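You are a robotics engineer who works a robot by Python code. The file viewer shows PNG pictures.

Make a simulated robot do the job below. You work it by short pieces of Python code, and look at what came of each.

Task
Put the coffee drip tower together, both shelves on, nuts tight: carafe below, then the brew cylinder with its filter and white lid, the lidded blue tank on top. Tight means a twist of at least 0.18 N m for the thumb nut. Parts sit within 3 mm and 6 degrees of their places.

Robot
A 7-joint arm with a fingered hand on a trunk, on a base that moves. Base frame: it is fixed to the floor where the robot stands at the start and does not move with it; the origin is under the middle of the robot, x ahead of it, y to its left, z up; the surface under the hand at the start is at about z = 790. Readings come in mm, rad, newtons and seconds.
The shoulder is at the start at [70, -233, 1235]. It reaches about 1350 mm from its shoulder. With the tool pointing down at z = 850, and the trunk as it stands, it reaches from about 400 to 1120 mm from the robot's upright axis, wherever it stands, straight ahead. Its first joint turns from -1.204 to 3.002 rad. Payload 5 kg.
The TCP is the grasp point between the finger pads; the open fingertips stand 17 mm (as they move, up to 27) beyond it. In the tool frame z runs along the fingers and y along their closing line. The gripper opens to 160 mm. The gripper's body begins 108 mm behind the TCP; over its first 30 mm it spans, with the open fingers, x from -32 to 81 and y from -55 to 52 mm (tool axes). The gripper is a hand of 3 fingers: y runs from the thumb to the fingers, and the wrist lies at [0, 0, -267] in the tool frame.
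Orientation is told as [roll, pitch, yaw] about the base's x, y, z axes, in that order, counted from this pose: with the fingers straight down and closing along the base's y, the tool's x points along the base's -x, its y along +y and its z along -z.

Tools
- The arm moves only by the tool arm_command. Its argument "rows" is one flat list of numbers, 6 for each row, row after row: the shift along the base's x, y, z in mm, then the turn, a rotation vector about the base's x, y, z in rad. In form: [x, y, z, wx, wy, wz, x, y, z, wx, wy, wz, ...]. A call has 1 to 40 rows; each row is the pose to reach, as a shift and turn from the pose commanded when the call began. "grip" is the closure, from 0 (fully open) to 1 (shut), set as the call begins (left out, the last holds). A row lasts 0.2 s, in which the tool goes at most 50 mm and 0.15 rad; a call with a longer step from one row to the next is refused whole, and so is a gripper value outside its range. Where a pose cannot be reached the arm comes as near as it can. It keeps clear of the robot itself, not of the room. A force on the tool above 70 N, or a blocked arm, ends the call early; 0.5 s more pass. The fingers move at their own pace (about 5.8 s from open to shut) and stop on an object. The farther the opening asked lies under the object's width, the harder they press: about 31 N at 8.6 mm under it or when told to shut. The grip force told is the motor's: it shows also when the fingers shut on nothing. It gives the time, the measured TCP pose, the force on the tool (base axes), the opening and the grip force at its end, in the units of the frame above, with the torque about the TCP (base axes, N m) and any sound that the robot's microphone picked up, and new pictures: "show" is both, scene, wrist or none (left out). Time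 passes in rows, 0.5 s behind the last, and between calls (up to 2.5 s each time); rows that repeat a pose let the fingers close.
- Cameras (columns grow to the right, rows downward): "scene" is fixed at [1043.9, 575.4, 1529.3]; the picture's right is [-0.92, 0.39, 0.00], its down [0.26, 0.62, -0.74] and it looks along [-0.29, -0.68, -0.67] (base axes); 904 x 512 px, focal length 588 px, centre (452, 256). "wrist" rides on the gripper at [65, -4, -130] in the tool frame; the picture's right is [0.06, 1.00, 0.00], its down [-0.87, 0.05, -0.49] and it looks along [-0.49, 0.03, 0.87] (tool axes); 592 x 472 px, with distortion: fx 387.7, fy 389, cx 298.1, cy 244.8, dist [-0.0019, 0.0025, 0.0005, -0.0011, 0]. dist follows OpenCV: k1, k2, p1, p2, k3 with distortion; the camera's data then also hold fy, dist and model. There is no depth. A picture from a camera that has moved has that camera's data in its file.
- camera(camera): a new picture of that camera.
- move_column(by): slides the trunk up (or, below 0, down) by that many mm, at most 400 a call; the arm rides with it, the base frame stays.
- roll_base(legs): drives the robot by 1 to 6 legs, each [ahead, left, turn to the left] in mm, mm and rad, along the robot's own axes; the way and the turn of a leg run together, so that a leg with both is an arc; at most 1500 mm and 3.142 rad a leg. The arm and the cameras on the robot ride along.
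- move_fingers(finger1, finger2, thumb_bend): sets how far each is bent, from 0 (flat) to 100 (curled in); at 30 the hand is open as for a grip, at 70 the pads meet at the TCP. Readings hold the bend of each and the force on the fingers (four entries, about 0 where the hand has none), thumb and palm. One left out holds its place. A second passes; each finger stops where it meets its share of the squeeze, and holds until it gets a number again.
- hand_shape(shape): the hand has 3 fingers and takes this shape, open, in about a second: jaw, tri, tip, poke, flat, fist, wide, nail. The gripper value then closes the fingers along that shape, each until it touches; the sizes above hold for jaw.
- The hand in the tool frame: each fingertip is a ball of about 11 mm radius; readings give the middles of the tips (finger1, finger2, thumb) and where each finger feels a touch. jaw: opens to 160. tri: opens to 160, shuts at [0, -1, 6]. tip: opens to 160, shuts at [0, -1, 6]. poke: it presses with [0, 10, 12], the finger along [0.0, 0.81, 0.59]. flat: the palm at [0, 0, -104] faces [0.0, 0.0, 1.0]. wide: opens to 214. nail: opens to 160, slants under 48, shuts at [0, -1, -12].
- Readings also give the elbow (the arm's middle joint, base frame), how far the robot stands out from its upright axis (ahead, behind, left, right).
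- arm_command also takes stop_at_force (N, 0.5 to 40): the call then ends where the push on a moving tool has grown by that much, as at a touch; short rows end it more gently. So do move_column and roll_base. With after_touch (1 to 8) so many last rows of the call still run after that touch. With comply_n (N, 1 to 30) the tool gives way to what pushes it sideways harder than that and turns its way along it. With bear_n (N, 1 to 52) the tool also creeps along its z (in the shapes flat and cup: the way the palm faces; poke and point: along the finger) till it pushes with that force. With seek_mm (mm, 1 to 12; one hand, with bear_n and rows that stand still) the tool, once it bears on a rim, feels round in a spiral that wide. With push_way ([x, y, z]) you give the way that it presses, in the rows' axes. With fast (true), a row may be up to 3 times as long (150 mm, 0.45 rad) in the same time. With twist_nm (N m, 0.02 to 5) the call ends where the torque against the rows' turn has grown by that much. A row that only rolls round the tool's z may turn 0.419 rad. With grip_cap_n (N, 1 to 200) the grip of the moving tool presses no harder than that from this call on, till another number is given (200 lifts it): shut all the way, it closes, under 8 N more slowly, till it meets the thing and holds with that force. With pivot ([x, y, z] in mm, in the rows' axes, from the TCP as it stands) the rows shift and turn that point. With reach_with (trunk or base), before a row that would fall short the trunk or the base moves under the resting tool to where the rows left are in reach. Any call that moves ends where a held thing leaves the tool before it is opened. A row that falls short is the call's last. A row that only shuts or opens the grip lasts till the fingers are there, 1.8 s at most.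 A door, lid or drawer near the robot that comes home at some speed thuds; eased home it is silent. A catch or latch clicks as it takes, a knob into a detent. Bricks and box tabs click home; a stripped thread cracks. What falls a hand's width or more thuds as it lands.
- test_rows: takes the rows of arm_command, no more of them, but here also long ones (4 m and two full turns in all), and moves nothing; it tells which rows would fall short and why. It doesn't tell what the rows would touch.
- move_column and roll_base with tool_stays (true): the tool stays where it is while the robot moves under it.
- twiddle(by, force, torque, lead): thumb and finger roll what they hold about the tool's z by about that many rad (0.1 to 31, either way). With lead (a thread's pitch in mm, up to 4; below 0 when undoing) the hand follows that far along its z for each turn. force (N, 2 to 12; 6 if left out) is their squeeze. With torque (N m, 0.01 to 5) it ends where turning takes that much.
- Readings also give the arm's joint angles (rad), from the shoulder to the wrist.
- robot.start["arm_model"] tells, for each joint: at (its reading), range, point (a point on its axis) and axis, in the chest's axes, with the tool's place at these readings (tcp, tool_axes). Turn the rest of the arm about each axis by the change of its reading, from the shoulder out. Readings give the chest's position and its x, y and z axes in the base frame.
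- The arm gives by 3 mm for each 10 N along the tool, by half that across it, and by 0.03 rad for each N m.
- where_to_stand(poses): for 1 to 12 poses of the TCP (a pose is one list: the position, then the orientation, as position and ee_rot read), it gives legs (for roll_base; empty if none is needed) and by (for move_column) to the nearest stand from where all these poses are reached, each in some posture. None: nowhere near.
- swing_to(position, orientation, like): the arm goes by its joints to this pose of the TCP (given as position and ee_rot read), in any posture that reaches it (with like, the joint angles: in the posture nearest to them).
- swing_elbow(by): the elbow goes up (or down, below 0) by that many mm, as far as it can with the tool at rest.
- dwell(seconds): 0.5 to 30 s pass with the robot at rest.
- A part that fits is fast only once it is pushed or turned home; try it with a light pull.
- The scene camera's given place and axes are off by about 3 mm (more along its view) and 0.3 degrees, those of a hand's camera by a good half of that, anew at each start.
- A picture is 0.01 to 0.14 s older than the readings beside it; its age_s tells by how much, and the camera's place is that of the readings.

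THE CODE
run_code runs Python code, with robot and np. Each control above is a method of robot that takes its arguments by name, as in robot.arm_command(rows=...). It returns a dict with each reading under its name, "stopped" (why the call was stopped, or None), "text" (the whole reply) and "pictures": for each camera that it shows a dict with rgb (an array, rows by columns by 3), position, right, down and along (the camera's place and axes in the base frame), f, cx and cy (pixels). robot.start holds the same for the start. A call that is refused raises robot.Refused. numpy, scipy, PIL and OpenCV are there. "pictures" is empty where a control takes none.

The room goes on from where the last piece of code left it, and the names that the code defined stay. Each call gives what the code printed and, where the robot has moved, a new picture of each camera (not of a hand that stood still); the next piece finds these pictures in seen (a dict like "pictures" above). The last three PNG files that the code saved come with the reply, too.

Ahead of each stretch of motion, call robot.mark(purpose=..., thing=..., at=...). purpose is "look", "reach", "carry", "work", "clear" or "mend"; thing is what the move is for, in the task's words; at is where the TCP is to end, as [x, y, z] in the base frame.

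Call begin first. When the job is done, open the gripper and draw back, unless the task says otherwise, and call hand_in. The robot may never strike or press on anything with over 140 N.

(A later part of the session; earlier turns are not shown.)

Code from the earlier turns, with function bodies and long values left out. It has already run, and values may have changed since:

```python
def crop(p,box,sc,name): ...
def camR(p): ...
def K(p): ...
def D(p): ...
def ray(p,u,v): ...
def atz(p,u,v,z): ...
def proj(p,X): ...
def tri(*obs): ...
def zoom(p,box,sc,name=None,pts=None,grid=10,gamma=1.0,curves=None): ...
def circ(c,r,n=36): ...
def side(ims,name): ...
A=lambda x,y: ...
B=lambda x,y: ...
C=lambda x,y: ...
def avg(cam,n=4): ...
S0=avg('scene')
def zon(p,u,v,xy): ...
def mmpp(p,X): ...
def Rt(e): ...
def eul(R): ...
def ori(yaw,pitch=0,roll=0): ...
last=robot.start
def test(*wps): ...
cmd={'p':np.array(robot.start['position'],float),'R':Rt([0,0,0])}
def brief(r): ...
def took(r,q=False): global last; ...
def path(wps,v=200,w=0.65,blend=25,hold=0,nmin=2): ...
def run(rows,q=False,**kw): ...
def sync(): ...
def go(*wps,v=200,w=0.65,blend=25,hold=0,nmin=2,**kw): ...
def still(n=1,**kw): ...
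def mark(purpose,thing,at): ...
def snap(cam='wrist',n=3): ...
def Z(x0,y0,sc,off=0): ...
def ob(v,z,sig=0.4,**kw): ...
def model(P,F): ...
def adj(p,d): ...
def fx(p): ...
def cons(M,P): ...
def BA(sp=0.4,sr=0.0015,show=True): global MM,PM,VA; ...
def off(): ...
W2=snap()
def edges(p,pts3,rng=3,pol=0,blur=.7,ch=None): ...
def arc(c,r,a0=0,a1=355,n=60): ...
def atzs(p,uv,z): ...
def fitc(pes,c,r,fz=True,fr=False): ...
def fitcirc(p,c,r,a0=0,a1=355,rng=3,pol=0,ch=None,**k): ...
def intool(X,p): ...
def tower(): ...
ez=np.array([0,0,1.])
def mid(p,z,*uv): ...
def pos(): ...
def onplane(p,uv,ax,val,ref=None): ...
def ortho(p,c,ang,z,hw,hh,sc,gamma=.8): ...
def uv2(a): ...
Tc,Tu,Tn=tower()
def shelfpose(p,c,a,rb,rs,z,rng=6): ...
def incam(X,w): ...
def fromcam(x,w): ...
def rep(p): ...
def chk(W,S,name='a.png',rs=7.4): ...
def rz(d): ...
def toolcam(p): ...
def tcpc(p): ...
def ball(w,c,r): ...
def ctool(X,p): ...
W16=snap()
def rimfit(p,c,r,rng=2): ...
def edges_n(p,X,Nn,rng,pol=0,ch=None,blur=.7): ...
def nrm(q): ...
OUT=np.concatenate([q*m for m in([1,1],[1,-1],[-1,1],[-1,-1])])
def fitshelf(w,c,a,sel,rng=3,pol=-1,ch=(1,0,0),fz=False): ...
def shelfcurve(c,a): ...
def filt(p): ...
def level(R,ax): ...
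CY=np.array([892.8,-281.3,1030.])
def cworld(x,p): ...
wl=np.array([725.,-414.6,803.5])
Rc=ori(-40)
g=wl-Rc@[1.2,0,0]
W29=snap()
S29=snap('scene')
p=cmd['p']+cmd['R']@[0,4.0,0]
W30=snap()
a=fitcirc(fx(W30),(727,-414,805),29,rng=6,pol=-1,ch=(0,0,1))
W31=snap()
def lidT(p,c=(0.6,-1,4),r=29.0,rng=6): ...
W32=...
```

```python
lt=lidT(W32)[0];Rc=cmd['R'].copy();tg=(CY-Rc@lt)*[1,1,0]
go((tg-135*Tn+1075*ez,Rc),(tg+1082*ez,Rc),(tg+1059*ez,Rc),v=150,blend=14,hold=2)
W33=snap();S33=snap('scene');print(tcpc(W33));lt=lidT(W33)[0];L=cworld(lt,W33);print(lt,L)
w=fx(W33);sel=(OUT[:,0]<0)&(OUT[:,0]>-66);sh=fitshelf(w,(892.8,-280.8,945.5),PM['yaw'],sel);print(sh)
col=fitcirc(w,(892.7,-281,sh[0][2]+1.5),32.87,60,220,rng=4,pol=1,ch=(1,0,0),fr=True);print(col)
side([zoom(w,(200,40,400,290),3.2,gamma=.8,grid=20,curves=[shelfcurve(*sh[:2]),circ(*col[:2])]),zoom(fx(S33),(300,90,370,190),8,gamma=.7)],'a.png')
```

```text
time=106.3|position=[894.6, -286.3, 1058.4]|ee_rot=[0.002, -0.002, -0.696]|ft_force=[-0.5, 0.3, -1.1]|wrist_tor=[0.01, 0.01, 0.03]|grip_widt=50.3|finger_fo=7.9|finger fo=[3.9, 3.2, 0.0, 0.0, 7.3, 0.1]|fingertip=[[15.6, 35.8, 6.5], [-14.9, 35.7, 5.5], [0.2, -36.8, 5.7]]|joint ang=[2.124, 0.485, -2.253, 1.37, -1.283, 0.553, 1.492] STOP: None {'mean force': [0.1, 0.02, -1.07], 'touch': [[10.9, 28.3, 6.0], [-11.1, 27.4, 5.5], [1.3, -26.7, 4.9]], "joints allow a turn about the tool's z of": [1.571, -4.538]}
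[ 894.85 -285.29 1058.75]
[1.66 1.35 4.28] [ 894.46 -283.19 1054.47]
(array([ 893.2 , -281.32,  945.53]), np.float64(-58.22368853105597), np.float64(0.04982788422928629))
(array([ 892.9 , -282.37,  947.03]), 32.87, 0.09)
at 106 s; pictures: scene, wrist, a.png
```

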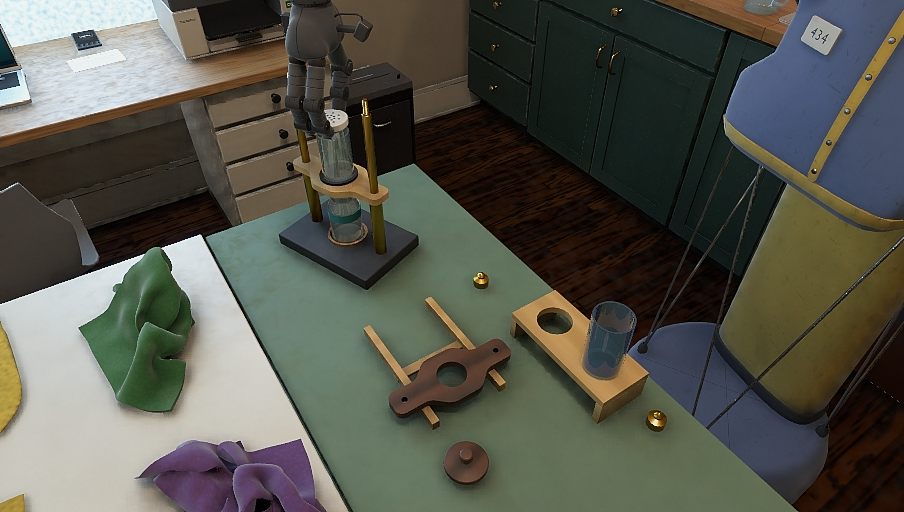

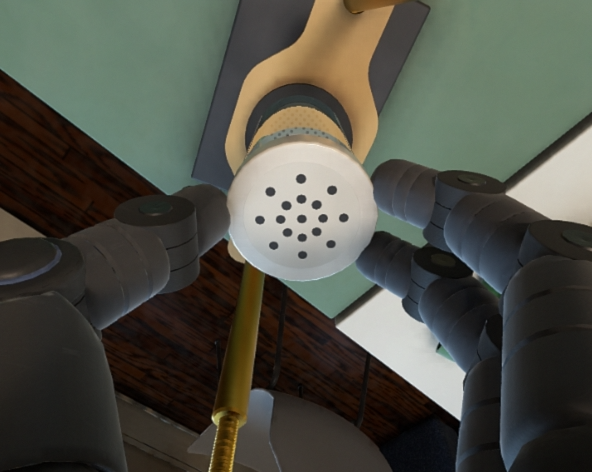

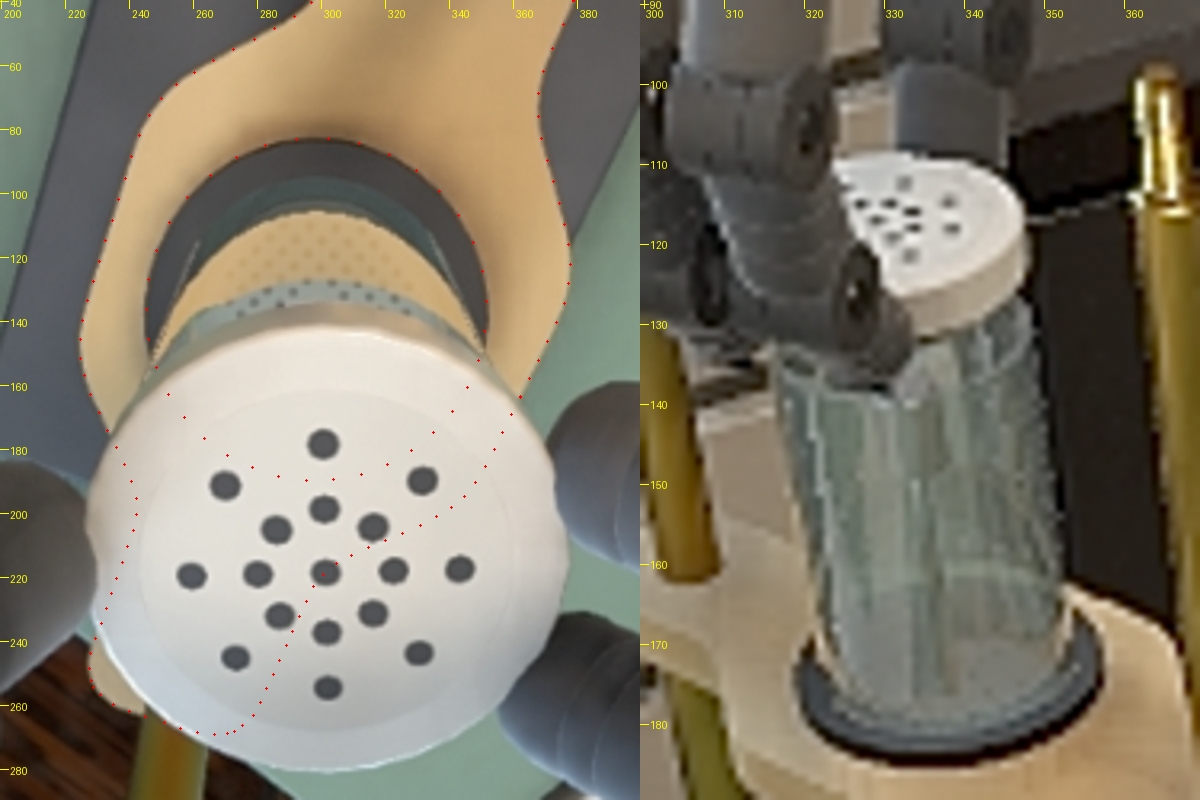

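```python
z=Z(200,40,3.2);rim=fitc([(w,[z(325,279),z(203,314),z(438,314),z(262,289),z(385,290)])],CY,27.3,fr=True);print(rim)
d=((rim[0]+col[0])/2-L)*[1,1,0];print(d)
p=cmd['p']+d
go((p-2*ez,None),(p-18*ez,None),v=10,blend=.7,hold=1,stop_at_force=4)
W34=snap();S34=snap('scene');print(tcpc(W34));lt=lidT(W34)[0];L=cworld(lt,W34);print(lt,L)
w=fx(W34);sh=fitshelf(w,(892.8,-280.8,945.5),PM['yaw'],sel);print(sh)
col=fitcirc(w,(892.7,-281,sh[0][2]+1.5),32.87,60,220,rng=4,pol=1,ch=(1,0,0),fr=True);print(col)
side([zoom(w,(200,40,400,290),3.2,gamma=.8,grid=20),zoom(fx(S34),(300,90,370,190),8,gamma=.7)],'a.png')
```

```text
(array([ 893.31, -282.77, 1030.  ]), 27.3, 0.22)
[-1.36  0.62 -0.  ]
time=109.4|position=[890.4, -284.2, 1044.2]|ee_rot=[0.004, -0.004, -0.696]|ft_force=[-0.1, 0.7, -0.7]|wrist_tor=[0.0, -0.02, -0.02]|grip_widt=50.8|finger_fo=8.4|finger fo=[4.1, 3.6, 0.1, 0.0, 7.4, 0.0]|fingertip=[[15.6, 35.8, 6.5], [-14.9, 35.7, 5.5], [-0.3, -36.3, 4.0]]|joint ang=[2.108, 0.499, -2.243, 1.391, -1.271, 0.529, 1.51] STOP: stopped in row 13: the force on the tool changed by as much as was asked; the commanded pose now lies on the row's line, as far along as the tool got {'touch': [[11.8, 27.7, 6.3], [-11.0, 27.0, 5.9], [0.6, -26.4, 4.4]], "joints allow a turn about the tool's z of": [1.396, -4.538], 'stopped in row 13': "the force on the tool changed by as much as was asked; the commanded pose now lies on the row's line, as far along as the tool got"}
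[ 891.46 -283.62 1044.29]
[1.62 1.41 4.23] [ 891.14 -281.49 1040.07]
(array([ 893.07, -279.89,  946.36]), np.float64(-58.23480652151417), np.float64(0.04815050802159125))
(array([ 891.85, -280.54,  947.86]), 32.87, 0.09)
at 109 s; pictures: scene, wrist, a.png
```

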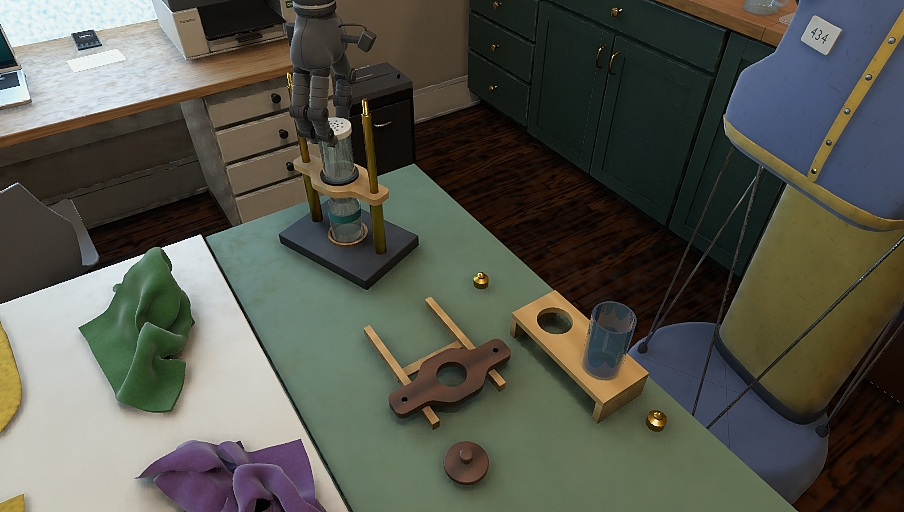

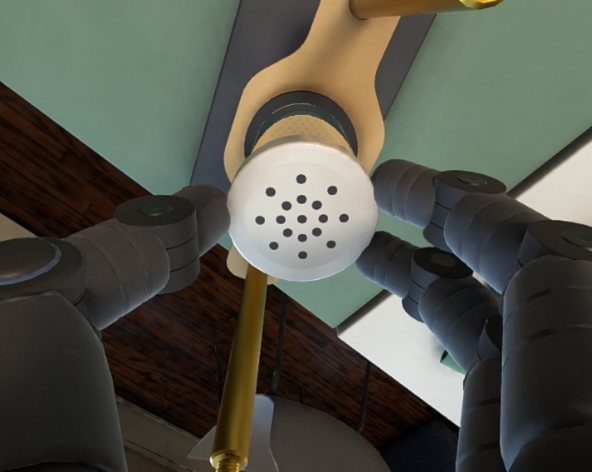

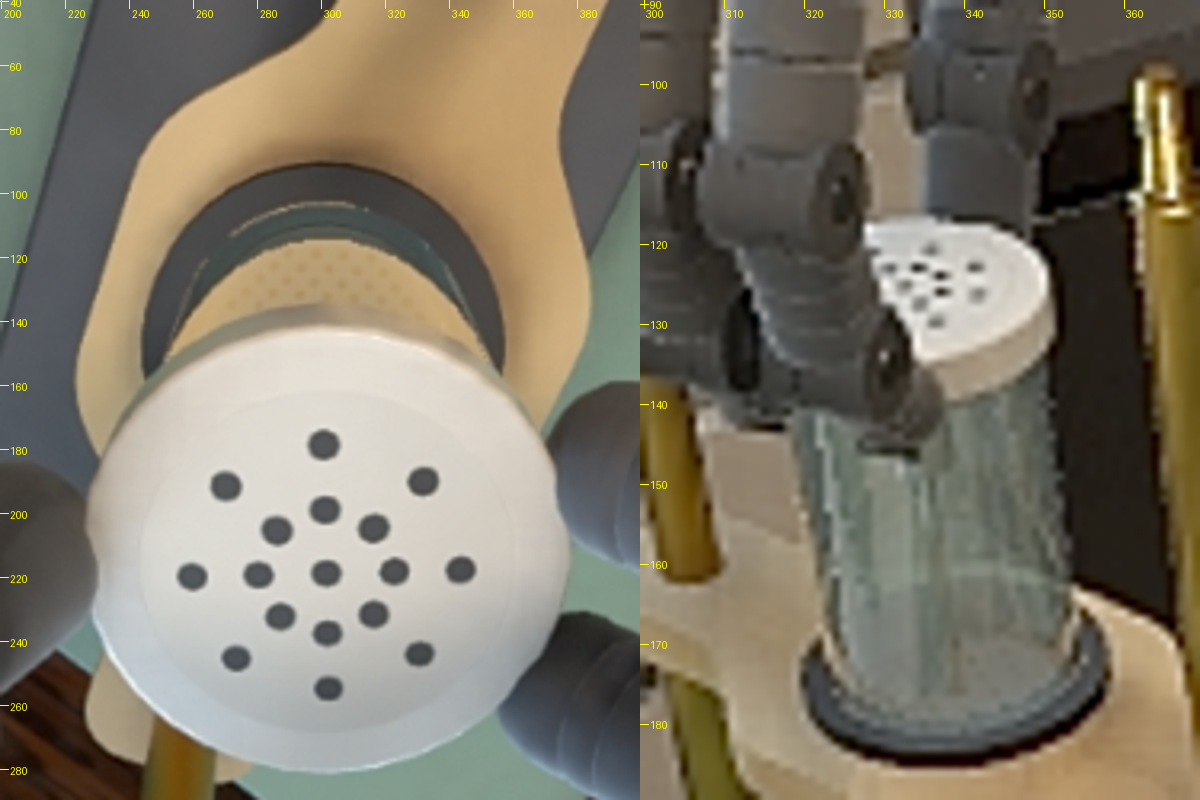

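```python
mark('work','white lid',Tc+1043*ez)
go((cmd['p']+[1.3,1.0,0],None),(cmd['p']+[1.3,1.0,-3],None),v=8,blend=.5,hold=2)
W35=snap();print(tcpc(W35));lt=lidT(W35)[0];L=cworld(lt,W35);print(lt,L)
w=fx(W35);sh=fitshelf(w,(892.8,-280.8,945.5),PM['yaw'],sel);print(sh)
col=fitcirc(w,(892.7,-281,sh[0][2]+1.5),32.87,60,220,rng=4,pol=1,ch=(1,0,0),fr=True);print(col)
```

```text
time=110.9|position=[892.7, -283.5, 1043.4]|ee_rot=[0.004, -0.004, -0.696]|ft_force=[0.0, 0.9, 7.3]|wrist_tor=[0.06, 0.03, -0.01]|grip_widt=50.6|finger_fo=8.0|finger fo=[4.2, 3.5, 0.1, 0.0, 8.3, 0.0]|fingertip=[[15.6, 35.8, 6.5], [-15.0, 33.5, 5.7], [-0.3, -36.3, 4.0]]|joint ang=[2.105, 0.497, -2.241, 1.388, -1.271, 0.527, 1.508] STOP: None {'mean force': [-0.35, -0.46, 6.41], 'touch': [[11.9, 27.6, 6.2], [-10.5, 27.6, 6.0], [1.0, -26.9, 4.3]], "joints allow a turn about the tool's z of": [1.396, -4.538]}
[ 891.71 -283.4  1043.74]
[1.59 1.23 3.59] [ 891.31 -281.43 1040.15]
(array([ 892.66, -280.37,  946.57]), np.float64(-58.25635666315636), np.float64(0.050137248872719545))
(array([ 891.54, -280.94,  948.07]), 32.87, 0.09)
at 111 s; pictures: scene, wrist
```

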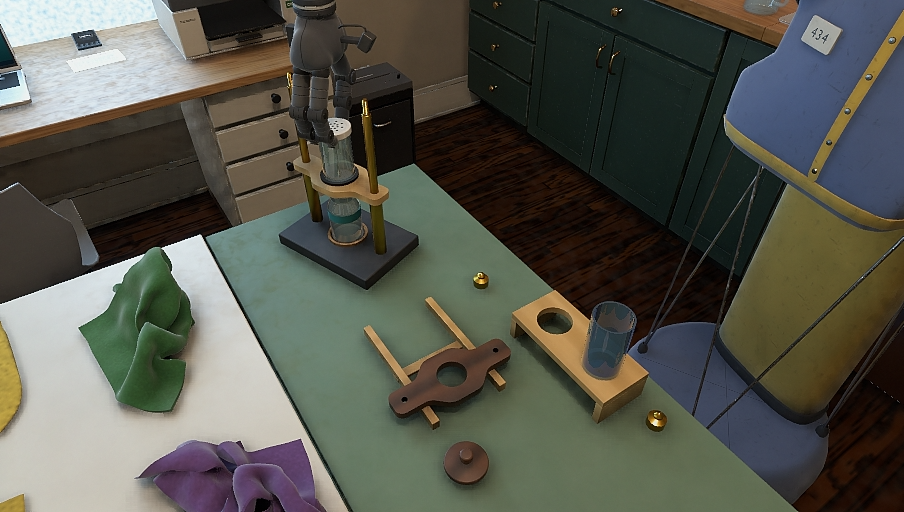

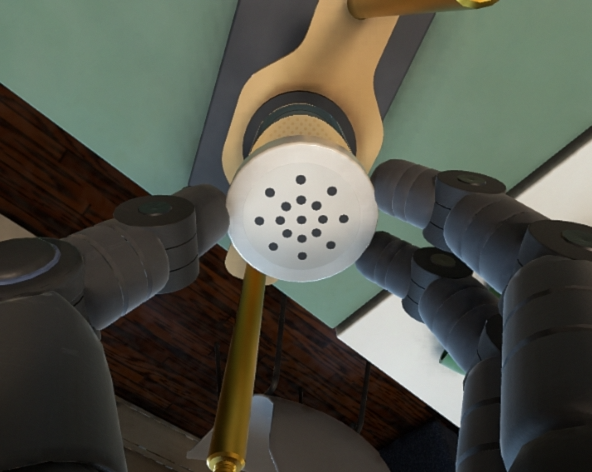

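```python
mark('clear','white lid',Tc+1150*ez)
go((cmd['p']+[0,0,2.5],None),v=12,grip=0.6,q=True)
sv=fx(S33);dn=fitcirc(sv,MM['Dn'],4.4,rng=2,pol=1,ch=(1,0,0));df=fitcirc(sv,MM['Df'],4.4,rng=2,pol=1,ch=(1,0,0));print(dn,df,MM['Dn'],MM['Df'])
Dc=(dn[0]+df[0])/2;Da=np.degrees(np.arctan2(*(df[0]-dn[0])[1::-1]));Du,Dnn=uv2(Da);gD=Dc+1.0*Du;gD[2]=817.5
mark('reach','upper shelf',gD)
go(((895,-276,1150),ori(-38)),((868,-100,1152),ori(-8,3)),(gD+[0,0,170],ori(Da,6)),(gD+[0,0,30],ori(Da,6)),v=200,blend=22,hold=2,grip=0.36)
W36=snap();S36=snap('scene');print(tcpc(W36))
def dpose(p,c,a,z,rng=5):
    w=fx(p);u,n=uv2(a);c=np.array([c[0],c[1],z])
    return fitcirc(w,c,22.7,rng=rng,pol=1,ch=(1,-.5,0)),fitcirc(w,c+80*u,4.4,rng=rng,pol=1,ch=(1,0,0))
A=dpose(W36,Dc,Da,PM['zsh']);print(A,ctool(A[0][0],W36),ctool(A[1][0],W36))
print(fitshelf(fx(W36),A[0][0],Da,(OUT[:,0]>-65)&(np.abs(OUT[:,0])>25),pol=-1,ch=(1,-1,0)))
zoom(fx(S36),(295,90,385,250),6,'a.png',gamma=.7)
```

```text
(array([759.81,  77.36, 816.87]), np.float64(4.06), 0.11) (array([917.48, 106.22, 816.87]), np.float64(4.0), 0.1) [760.34  76.57 816.87] [917.82 105.37 816.87]
time=117.8|position=[838.2, 90.0, 850.7]|ee_rot=[-0.002, 0.107, 0.18]|ft_force=[-0.2, 1.3, 0.3]|wrist_tor=[0.0, 0.01, 0.0]|grip_widt=98.6|finger_fo=0.1|finger fo=[0.0, 0.1, 0.0, 0.1, 0.0, 0.0]|fingertip=[[14.9, 60.7, 5.8], [-14.8, 60.9, 5.8], [-0.1, -62.9, 4.1]]|joint ang=[1.866, -0.007, -2.231, 1.276, -1.066, 0.567, 1.11] STOP: None {'mean force': [0.16, -0.21, -0.24], "joints allow a turn about the tool's z of": [1.92, -4.363]}
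[838.14  90.21 849.09]
((array([837.97,  90.84, 816.87]), np.float64(22.73), 0.07), (array([916.67, 105.58, 816.87]), np.float64(4.37), 0.02)) [-3.29  0.78 32.05] [-82.92   1.19  23.74]
(array([838.24,  90.87, 816.29]), np.float64(10.637613881056232), np.float64(0.05719541705399849))
at 118 s; pictures: scene, wrist, a.png
```

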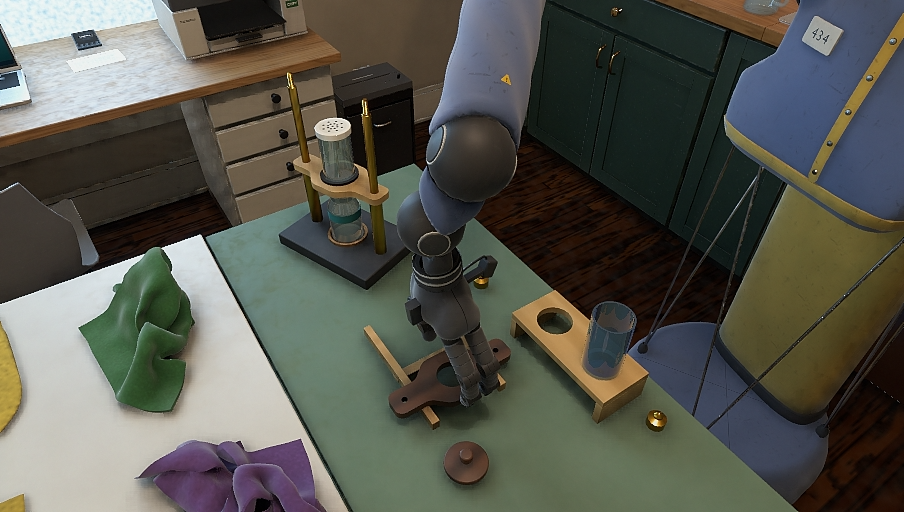

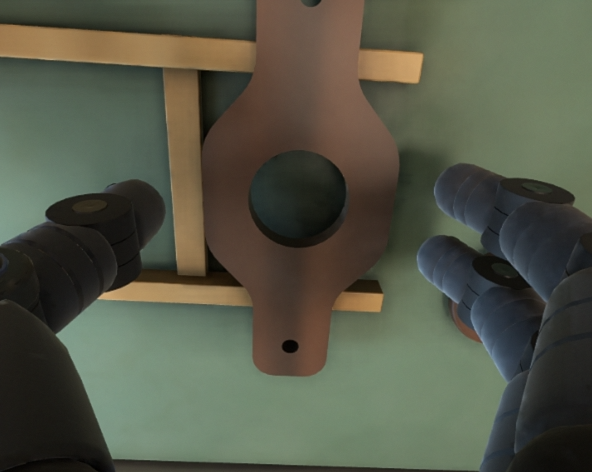

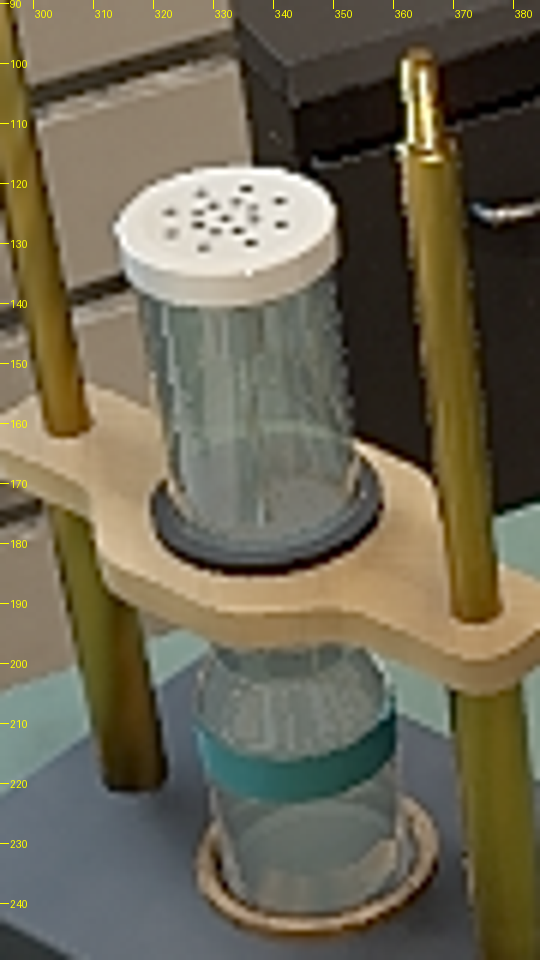

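```python
go((cmd['p']+0.8*Dnn+0.7*Du-32*ez,None),v=45,grip=0.41,q=True)
still(1,grip=1,grip_cap_n=24)
W37=snap();print(tcpc(W37))
selD=(OUT[:,0]>-55)&(np.abs(OUT[:,0])>25)
A=dpose(W37,Dc,Da,PM['zsh']);print(A);F37=fitshelf(fx(W37),A[0][0],Da,selD,pol=-1,ch=(1,-1,0));print(F37,ctool(F37[0],W37))
```

```text
time=120.8|position=[841.2, 92.0, 816.6]|ee_rot=[-0.002, 0.107, 0.18]|ft_force=[0.2, -0.3, -0.1]|wrist_tor=[-0.04, 0.02, 0.02]|grip_widt=76.4|finger_fo=24.3|finger fo=[11.8, 11.2, 0.0, 0.0, 22.5, 0.1]|fingertip=[[15.0, 50.3, 6.8], [-15.4, 49.1, 6.2], [0.7, -48.6, 4.5]]|joint ang=[1.82, -0.016, -2.239, 1.248, -1.052, 0.539, 1.103] STOP: None {'mean force': [-0.16, -0.12, 0.06], 'touch': [[14.6, 42.7, 6.9], [-13.5, 41.9, 6.2], [3.1, -40.5, 5.4]], "joints allow a turn about the tool's z of": [2.094, -4.363]}
[841.81  91.13 816.33]
((array([838.59,  92.6 , 816.87]), np.float64(22.88), 0.12), (array([918.02, 106.7 , 816.87]), np.float64(4.45), 0.02))
(array([838.5 ,  92.55, 817.41]), np.float64(10.056853070944618), np.float64(0.05624002639215471)) [ 3.1   1.97 -0.77]
at 121 s; pictures: scene, wrist
```

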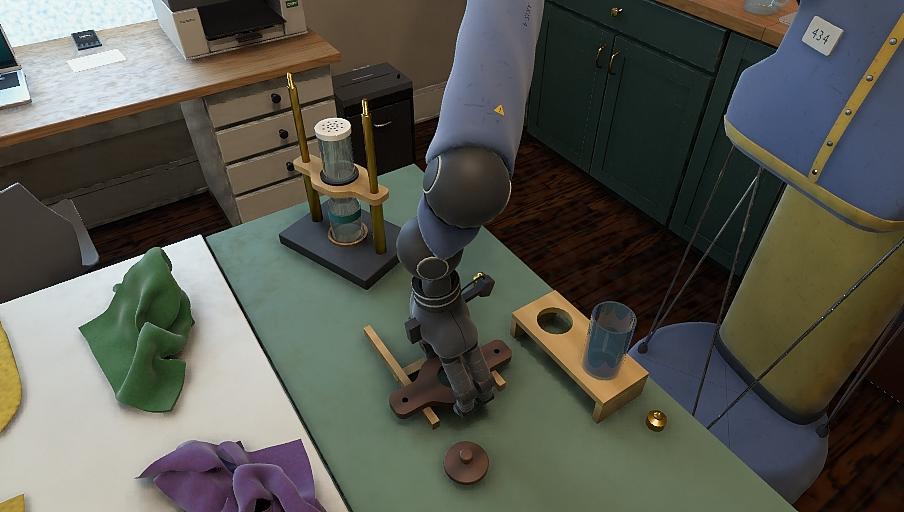

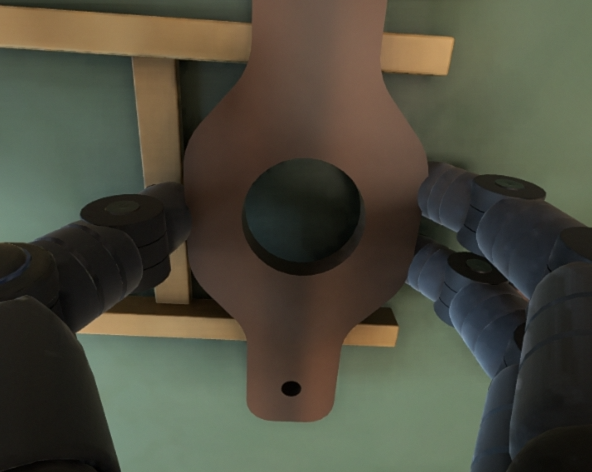

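```python
w=fx(W37);u_,n_=uv2(F37[1]);hc,hf=incam(F37[0],w),incam(F37[0]+80*u_,w)
dyaw=PM['yaw']-F37[1]-0.15;Rz=rz(dyaw);Rg=Rz@cmd['R']
pg=Tc+0.8*Tn+ez*1131+Rz@(tcpc(W37)-F37[0]);print(pg,dyaw)
mark('carry','upper shelf',pg-31*ez)
wps=[(cmd['p']+[0,0,60],cmd['R']),((850,30,1050),ori(Da+dyaw*.25,6)),((872,-85,1160),ori(Da+dyaw*.55,6)),(pg+[0,0,32],Rg),(pg,Rg)]
go(*wps,v=170,blend=20,hold=2)
W38=snap();S38=snap('scene');rep(W38)
print(np.abs(W38['rgb'].astype(int)-W37['rgb'])[370:400,275:305].mean())
chk(W38,S38,rs=4.4)
```

```text
[ 892.79 -284.16 1129.92] -68.40139807495946
time=125.5|position=[893.3, -284.9, 1129.5]|ee_rot=[0.004, 0.106, -1.006]|ft_force=[-0.1, 0.6, 0.0]|wrist_tor=[0.03, 0.0, 0.0]|grip_widt=76.4|finger_fo=24.0|finger fo=[11.9, 11.3, 0.0, 0.0, 22.5, 0.1]|fingertip=[[15.0, 50.3, 6.8], [-15.4, 49.1, 6.2], [0.3, -48.5, 5.5]]|joint ang=[2.203, 0.44, -2.332, 1.269, -1.304, 0.778, 1.71] STOP: None {'mean force': [0.1, 0.3, -1.12], 'touch': [[14.4, 42.6, 6.0], [-14.3, 41.1, 5.9], [2.0, -41.5, 5.0]], "joints allow a turn about the tool's z of": [1.222, -4.887]}
near [   1.24    0.85 1132.24] far [   1.23    1.69 1131.69]
16.148518518518518
near [   1.24    0.85 1132.24] far [   1.23    1.69 1131.69]
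at 126 s; pictures: scene, wrist, a.png
```

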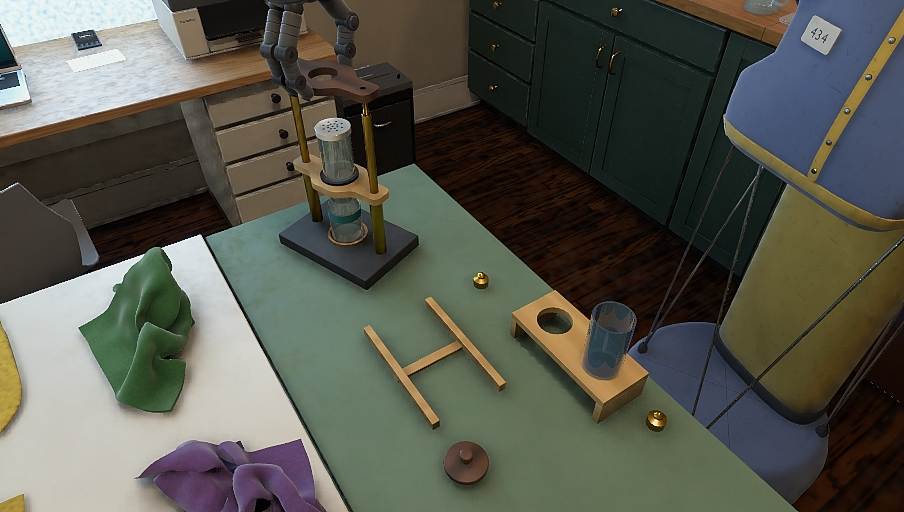

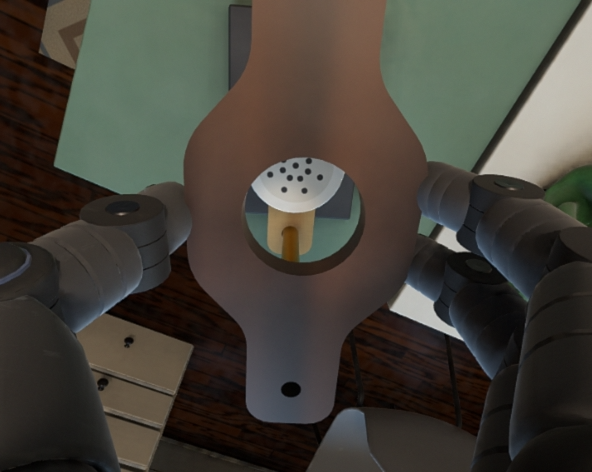

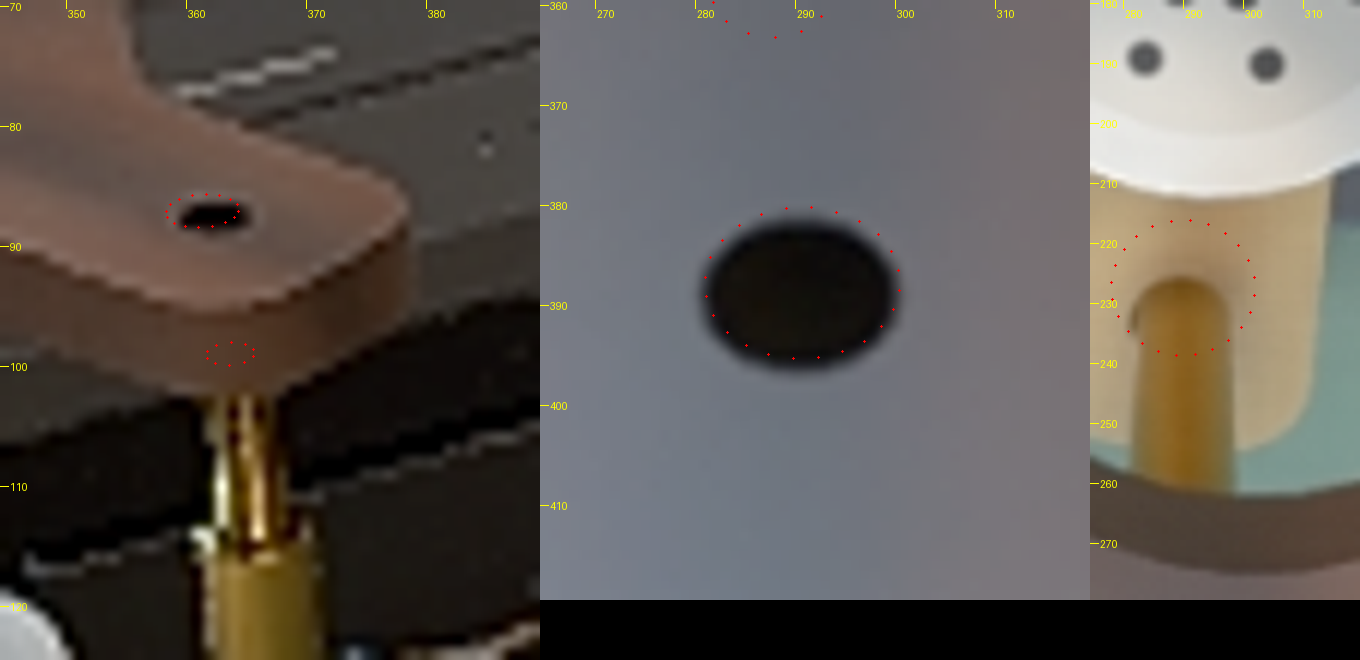

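```python
Rn=rz(-0.28)@cmd['R'];p=cmd['p']-0.6*Tn-0.7*Tu
go((p-3*ez,Rn),(p-37*ez,Rn),v=11,blend=1,hold=1,stop_at_force=6)
W39=snap();S39=snap('scene');chk(W39,S39,rs=4.4)
```

```text
time=129.5|position=[892.3, -284.8, 1099.4]|ee_rot=[0.006, 0.11, -1.015]|ft_force=[0.5, 1.4, 0.7]|wrist_tor=[0.03, 0.0, 0.04]|grip_widt=76.4|finger_fo=23.8|finger fo=[11.9, 12.0, 0.1, 0.0, 22.7, 0.0]|fingertip=[[15.0, 50.3, 6.8], [-15.4, 49.1, 6.2], [0.8, -48.9, 5.6]]|joint ang=[2.169, 0.468, -2.304, 1.302, -1.281, 0.73, 1.749] STOP: stopped in row 17: the force on the tool changed by as much as was asked; the commanded pose now lies on the row's line, as far along as the tool got {'touch': [[13.6, 43.2, 6.8], [-14.1, 42.4, 6.5], [1.6, -40.6, 5.0]], "joints allow a turn about the tool's z of": [1.222, -4.887], 'stopped in row 17': "the force on the tool changed by as much as was asked; the commanded pose now lies on the row's line, as far along as the tool got"}
near [  -0.17    0.89 1102.5 ] far [  -0.17    0.69 1101.78]
at 129 s; pictures: scene, wrist, a.png
```

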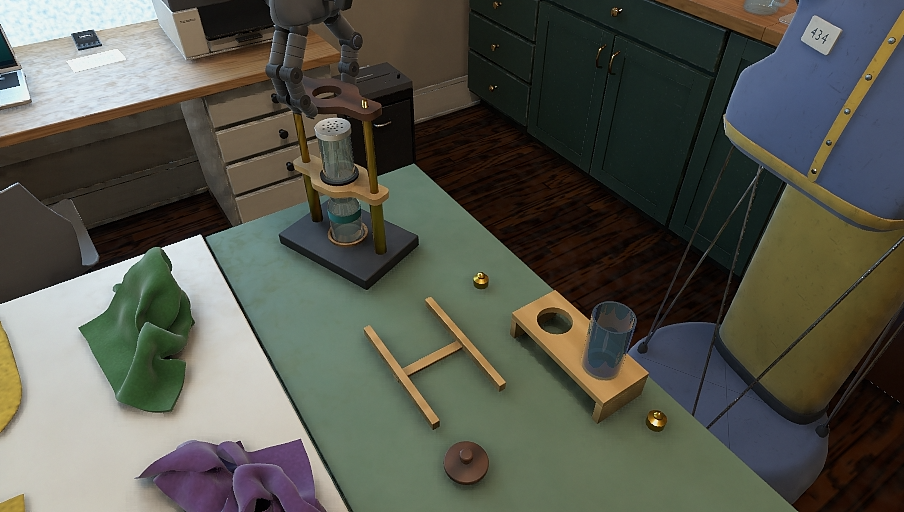

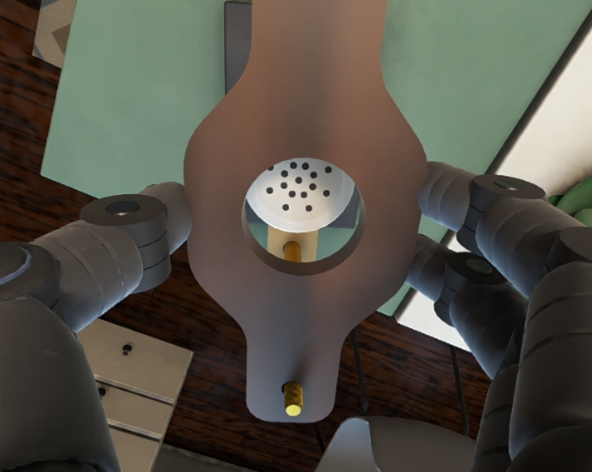

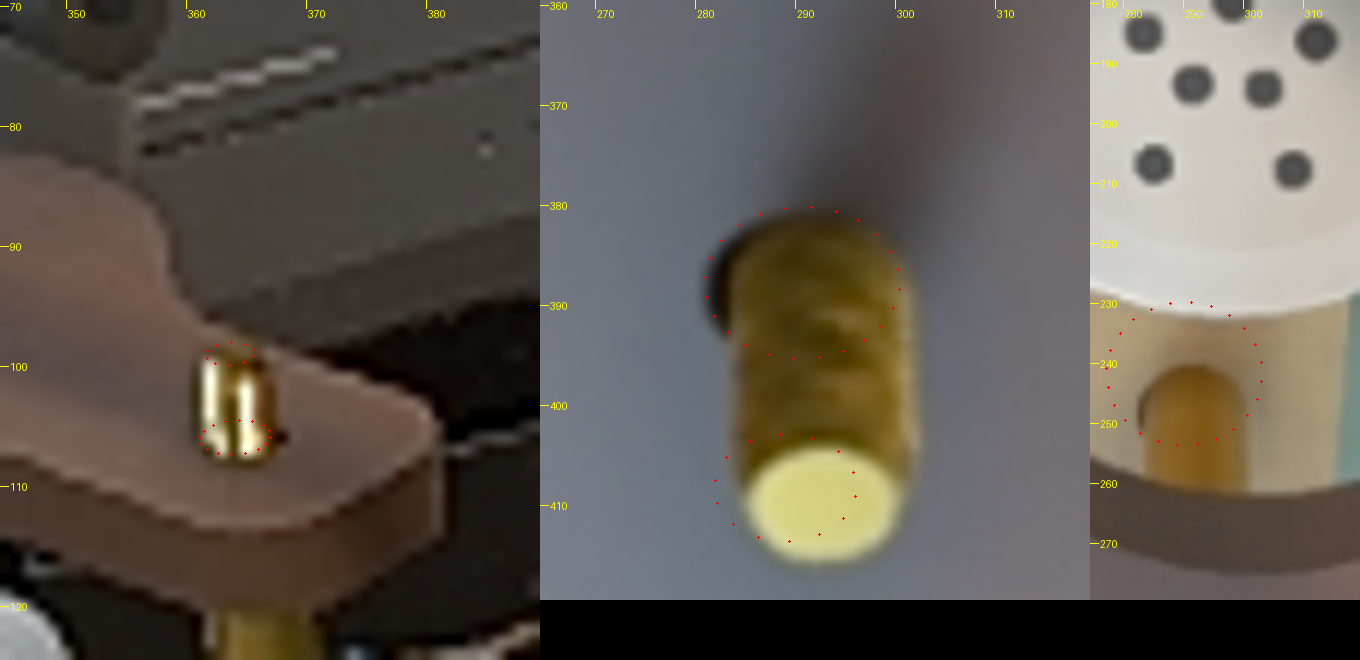

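```python
n1=np.array([708.3,-86.3,789.5])
def nutcv(c,h=12,r=13.3): return [circ(c,r,24),circ(c+h*ez,r,24),circ(c+26*ez,.5,4)]
side([zoom(fx(W16),(160,292,212,346),9,gamma=.7,curves=nutcv(n1)),zoom(fx(W2),(525,68,592,150),6,gamma=.7,curves=nutcv(n1)),zoom(fx(S0),(468,266,493,292),19,gamma=.7,curves=nutcv(n1))],'a.png')
```

```text
at 129 s; pictures: a.png
```

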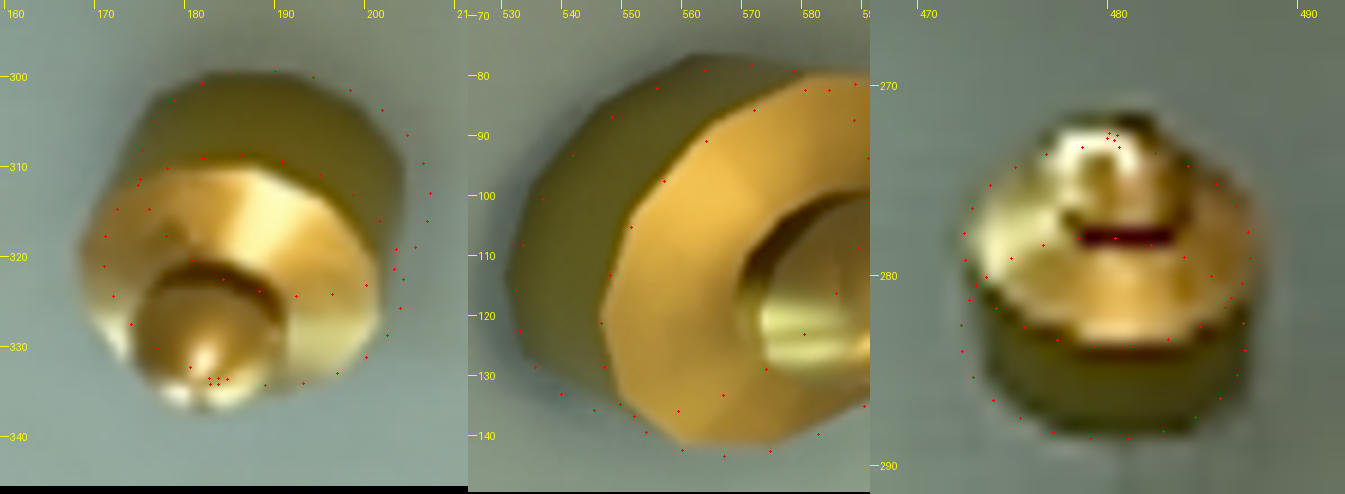

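```python
mark('clear','upper shelf',Tc+1150*ez)
still(3,grip=0.40,q=True)
n1=np.array([707.8,-87.0,789.5]);Rc=ori(60);g=n1-Rc@[1.2,2.5,0]
mark('reach','thumb nut',g+20*ez)
go((cmd['p']+28*ez,None),v=90,q=True)
wps=[(cmd['p']+[-5,8,28],ori(-52,5)),((790,-170,1155),ori(-15,2)),(g+[0,0,230],ori(25)),(g+[0,0,52],Rc)]
go(*wps,v=190,w=.7,blend=18,hold=2,grip=0.76)
W40=snap();S40=snap('scene');print(tcpc(W40))
side([zoom(fx(W40),(240,120,360,240),6,gamma=.8,curves=nutcv(n1,13)),zoom(fx(S40),(275,60,390,130),6,gamma=.7)],'a.png')
```

```text
time=136.4|position=[711.6, -84.8, 840.9]|ee_rot=[-0.002, -0.005, 1.04]|ft_force=[0.6, 0.0, 0.9]|wrist_tor=[0.05, 0.01, 0.03]|grip_widt=38.1|finger_fo=0.1|finger fo=[0.0, 0.0, 0.0, 0.1, 0.0, 0.0]|fingertip=[[15.3, 29.2, 5.3], [-15.5, 29.5, 5.2], [0.9, -31.0, 4.9]]|joint ang=[1.95, 0.394, -2.217, 1.88, -1.004, 0.194, 0.384] STOP: None {'mean force': [0.19, 0.1, 0.17], "joints allow a turn about the tool's z of": [2.618, -3.491]}
[712.33 -84.02 840.47]
at 136 s; pictures: scene, wrist, a.png
```

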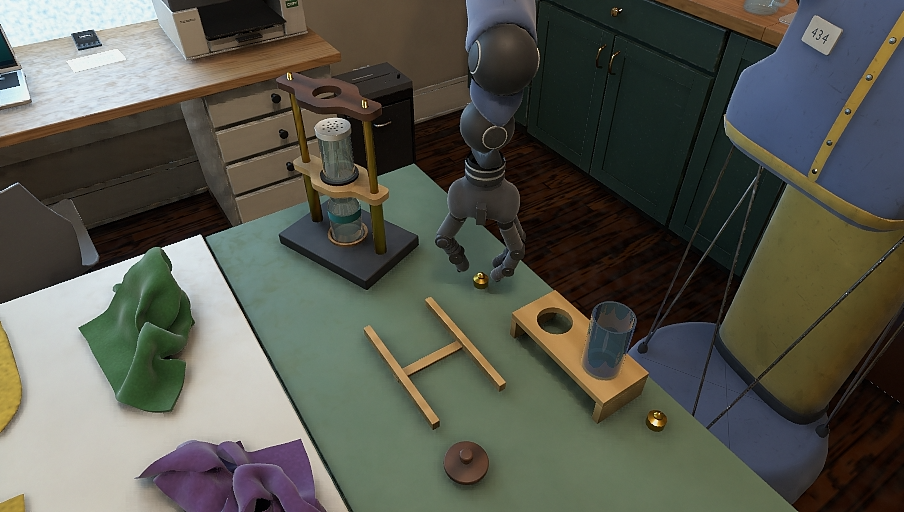

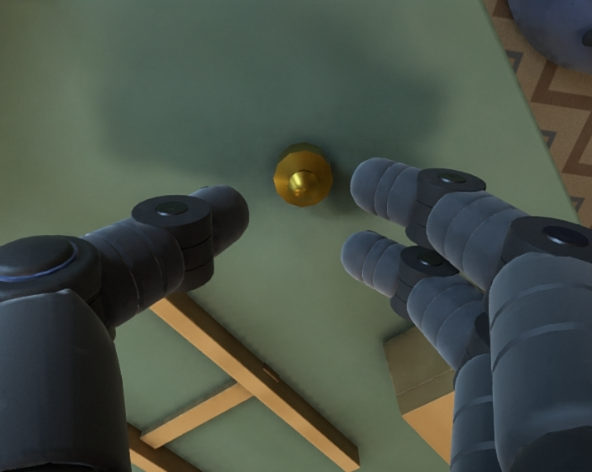

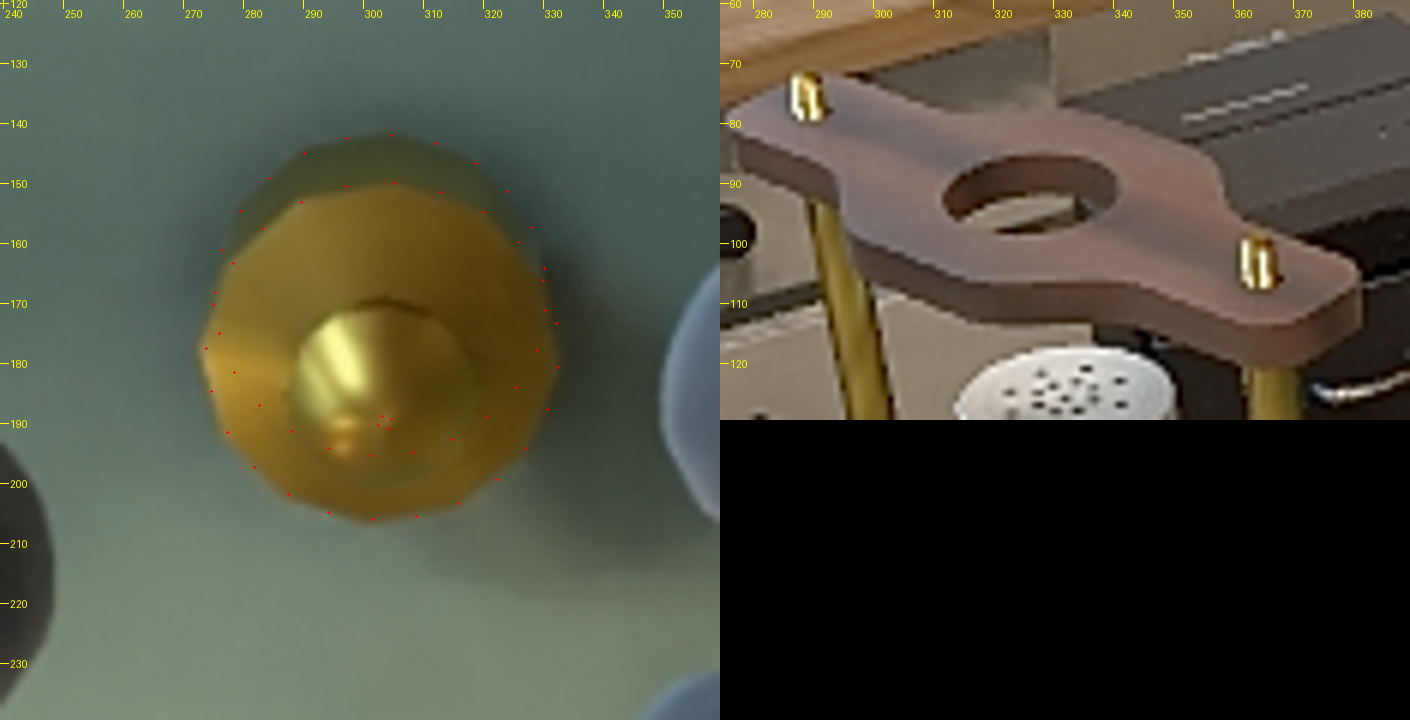

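```python
e=ctool(n1+13*ez,W40);print(e)
d=(n1+13*ez-cworld([1.3,2.5,7],W40))*[1,1,0];print(d)
p=cmd['p']+d
go((p-12*ez,None),(p-35*ez,None),v=16,blend=2,stop_at_force=2.5,grip=0.79)
W41=snap();print(tcpc(W41))
def nutT(p,c=(1.3,2.5,7),rng=8):
    t=toolcam(p);c=np.array(c,float);r=13.3
    for rg in (rng,3,1.5):
        c,r,e=fitc([(t,edges(t,arc(c,r,85,275),rg,-1,ch=(1,0,-1)))],c,r)
    return c,r,e
a=nutT(W41);print(a)
zoom(toolcam(W41),(230,140,380,280),6,'a.png',gamma=.7,curves=[circ(*a[:2])])
```

```text
[ 5.03  2.51 37.94]
[-1.75 -3.14 -0.  ]
time=140.0|position=[708.8, -88.0, 808.9]|ee_rot=[-0.002, -0.005, 1.04]|ft_force=[0.1, 0.2, 0.6]|wrist_tor=[-0.01, 0.0, 0.03]|grip_widt=32.7|finger_fo=0.2|finger fo=[0.4, 0.0, 0.1, 0.1, 0.3, 0.1]|fingertip=[[14.8, 27.2, 5.3], [-15.3, 27.7, 6.5], [0.3, -28.7, 6.2]]|joint ang=[1.904, 0.398, -2.227, 1.874, -0.988, 0.15, 0.377] STOP: stopped in row 14: the force on the tool changed by as much as was asked; the commanded pose now lies on the row's line, as far along as the tool got {'touch': [[21.0, 26.0, 19.2], None, [6.8, -32.0, 19.2]], "joints allow a turn about the tool's z of": [2.618, -3.491], 'stopped in row 14': "the force on the tool changed by as much as was asked; the commanded pose now lies on the row's line, as far along as the tool got"}
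[707.16 -88.33 809.01]
(array([-1.3 ,  1.74,  7.  ]), np.float64(13.43), 0.23)
at 140 s; pictures: scene, wrist, a.png
```

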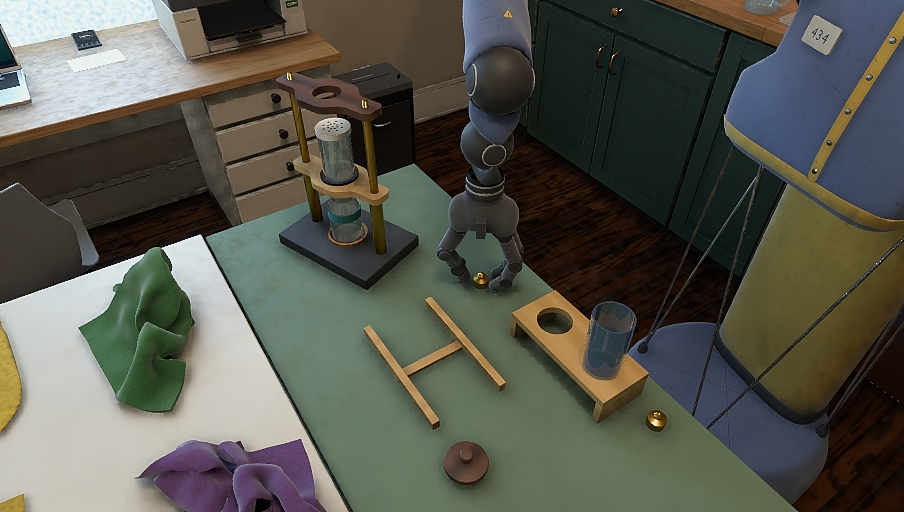

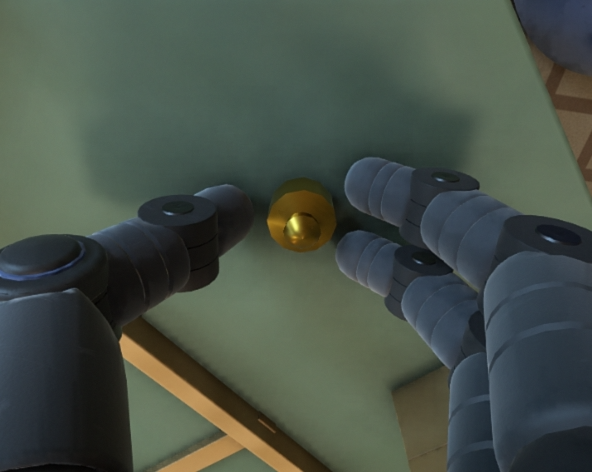

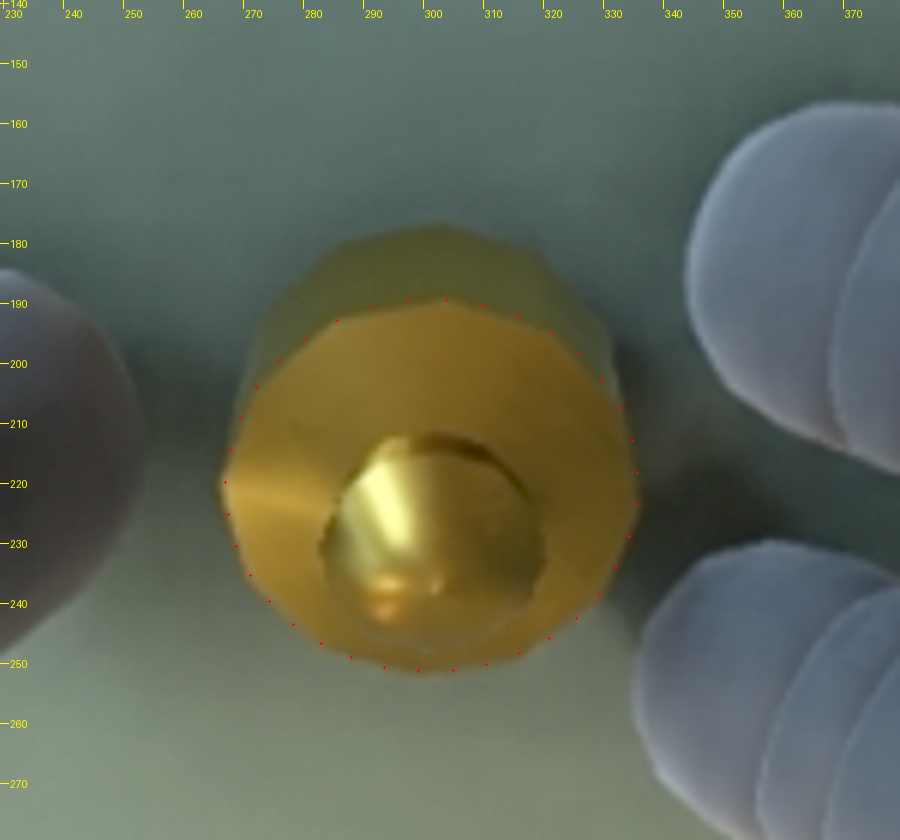

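```python
run([list(cmd['R']@[-2.0,0,0])+[0,0,0]]*5,grip=1,grip_cap_n=8)
W42=snap();a=nutT(W42);print(a,tcpc(W42))
zoom(toolcam(W42),(230,140,380,280),6,'a.png',gamma=.7,curves=[circ(*a[:2])])
```

```text
time=141.5|position=[711.0, -87.4, 809.6]|ee_rot=[-0.002, -0.005, 1.04]|ft_force=[0.6, -0.2, 0.7]|wrist_tor=[0.01, 0.01, -0.04]|grip_widt=16.0|finger_fo=5.6|finger fo=[3.0, 2.0, 0.0, 0.1, 5.4, 0.0]|fingertip=[[14.8, 20.3, 6.6], [-15.4, 19.9, 6.1], [0.0, -20.3, 4.8]]|joint ang=[1.904, 0.396, -2.225, 1.869, -0.99, 0.152, 0.375] STOP: None {'mean force': [0.14, -0.39, 0.34], 'touch': [[9.8, 12.3, 6.0], [-9.3, 12.0, 6.0], [-2.4, -9.6, 4.9]], "joints allow a turn about the tool's z of": [2.618, -3.491]}
(array([-2.31,  2.81,  7.  ]), np.float64(10.74), 0.34) [710.84 -86.45 808.95]
at 141 s; pictures: scene, wrist, a.png
```

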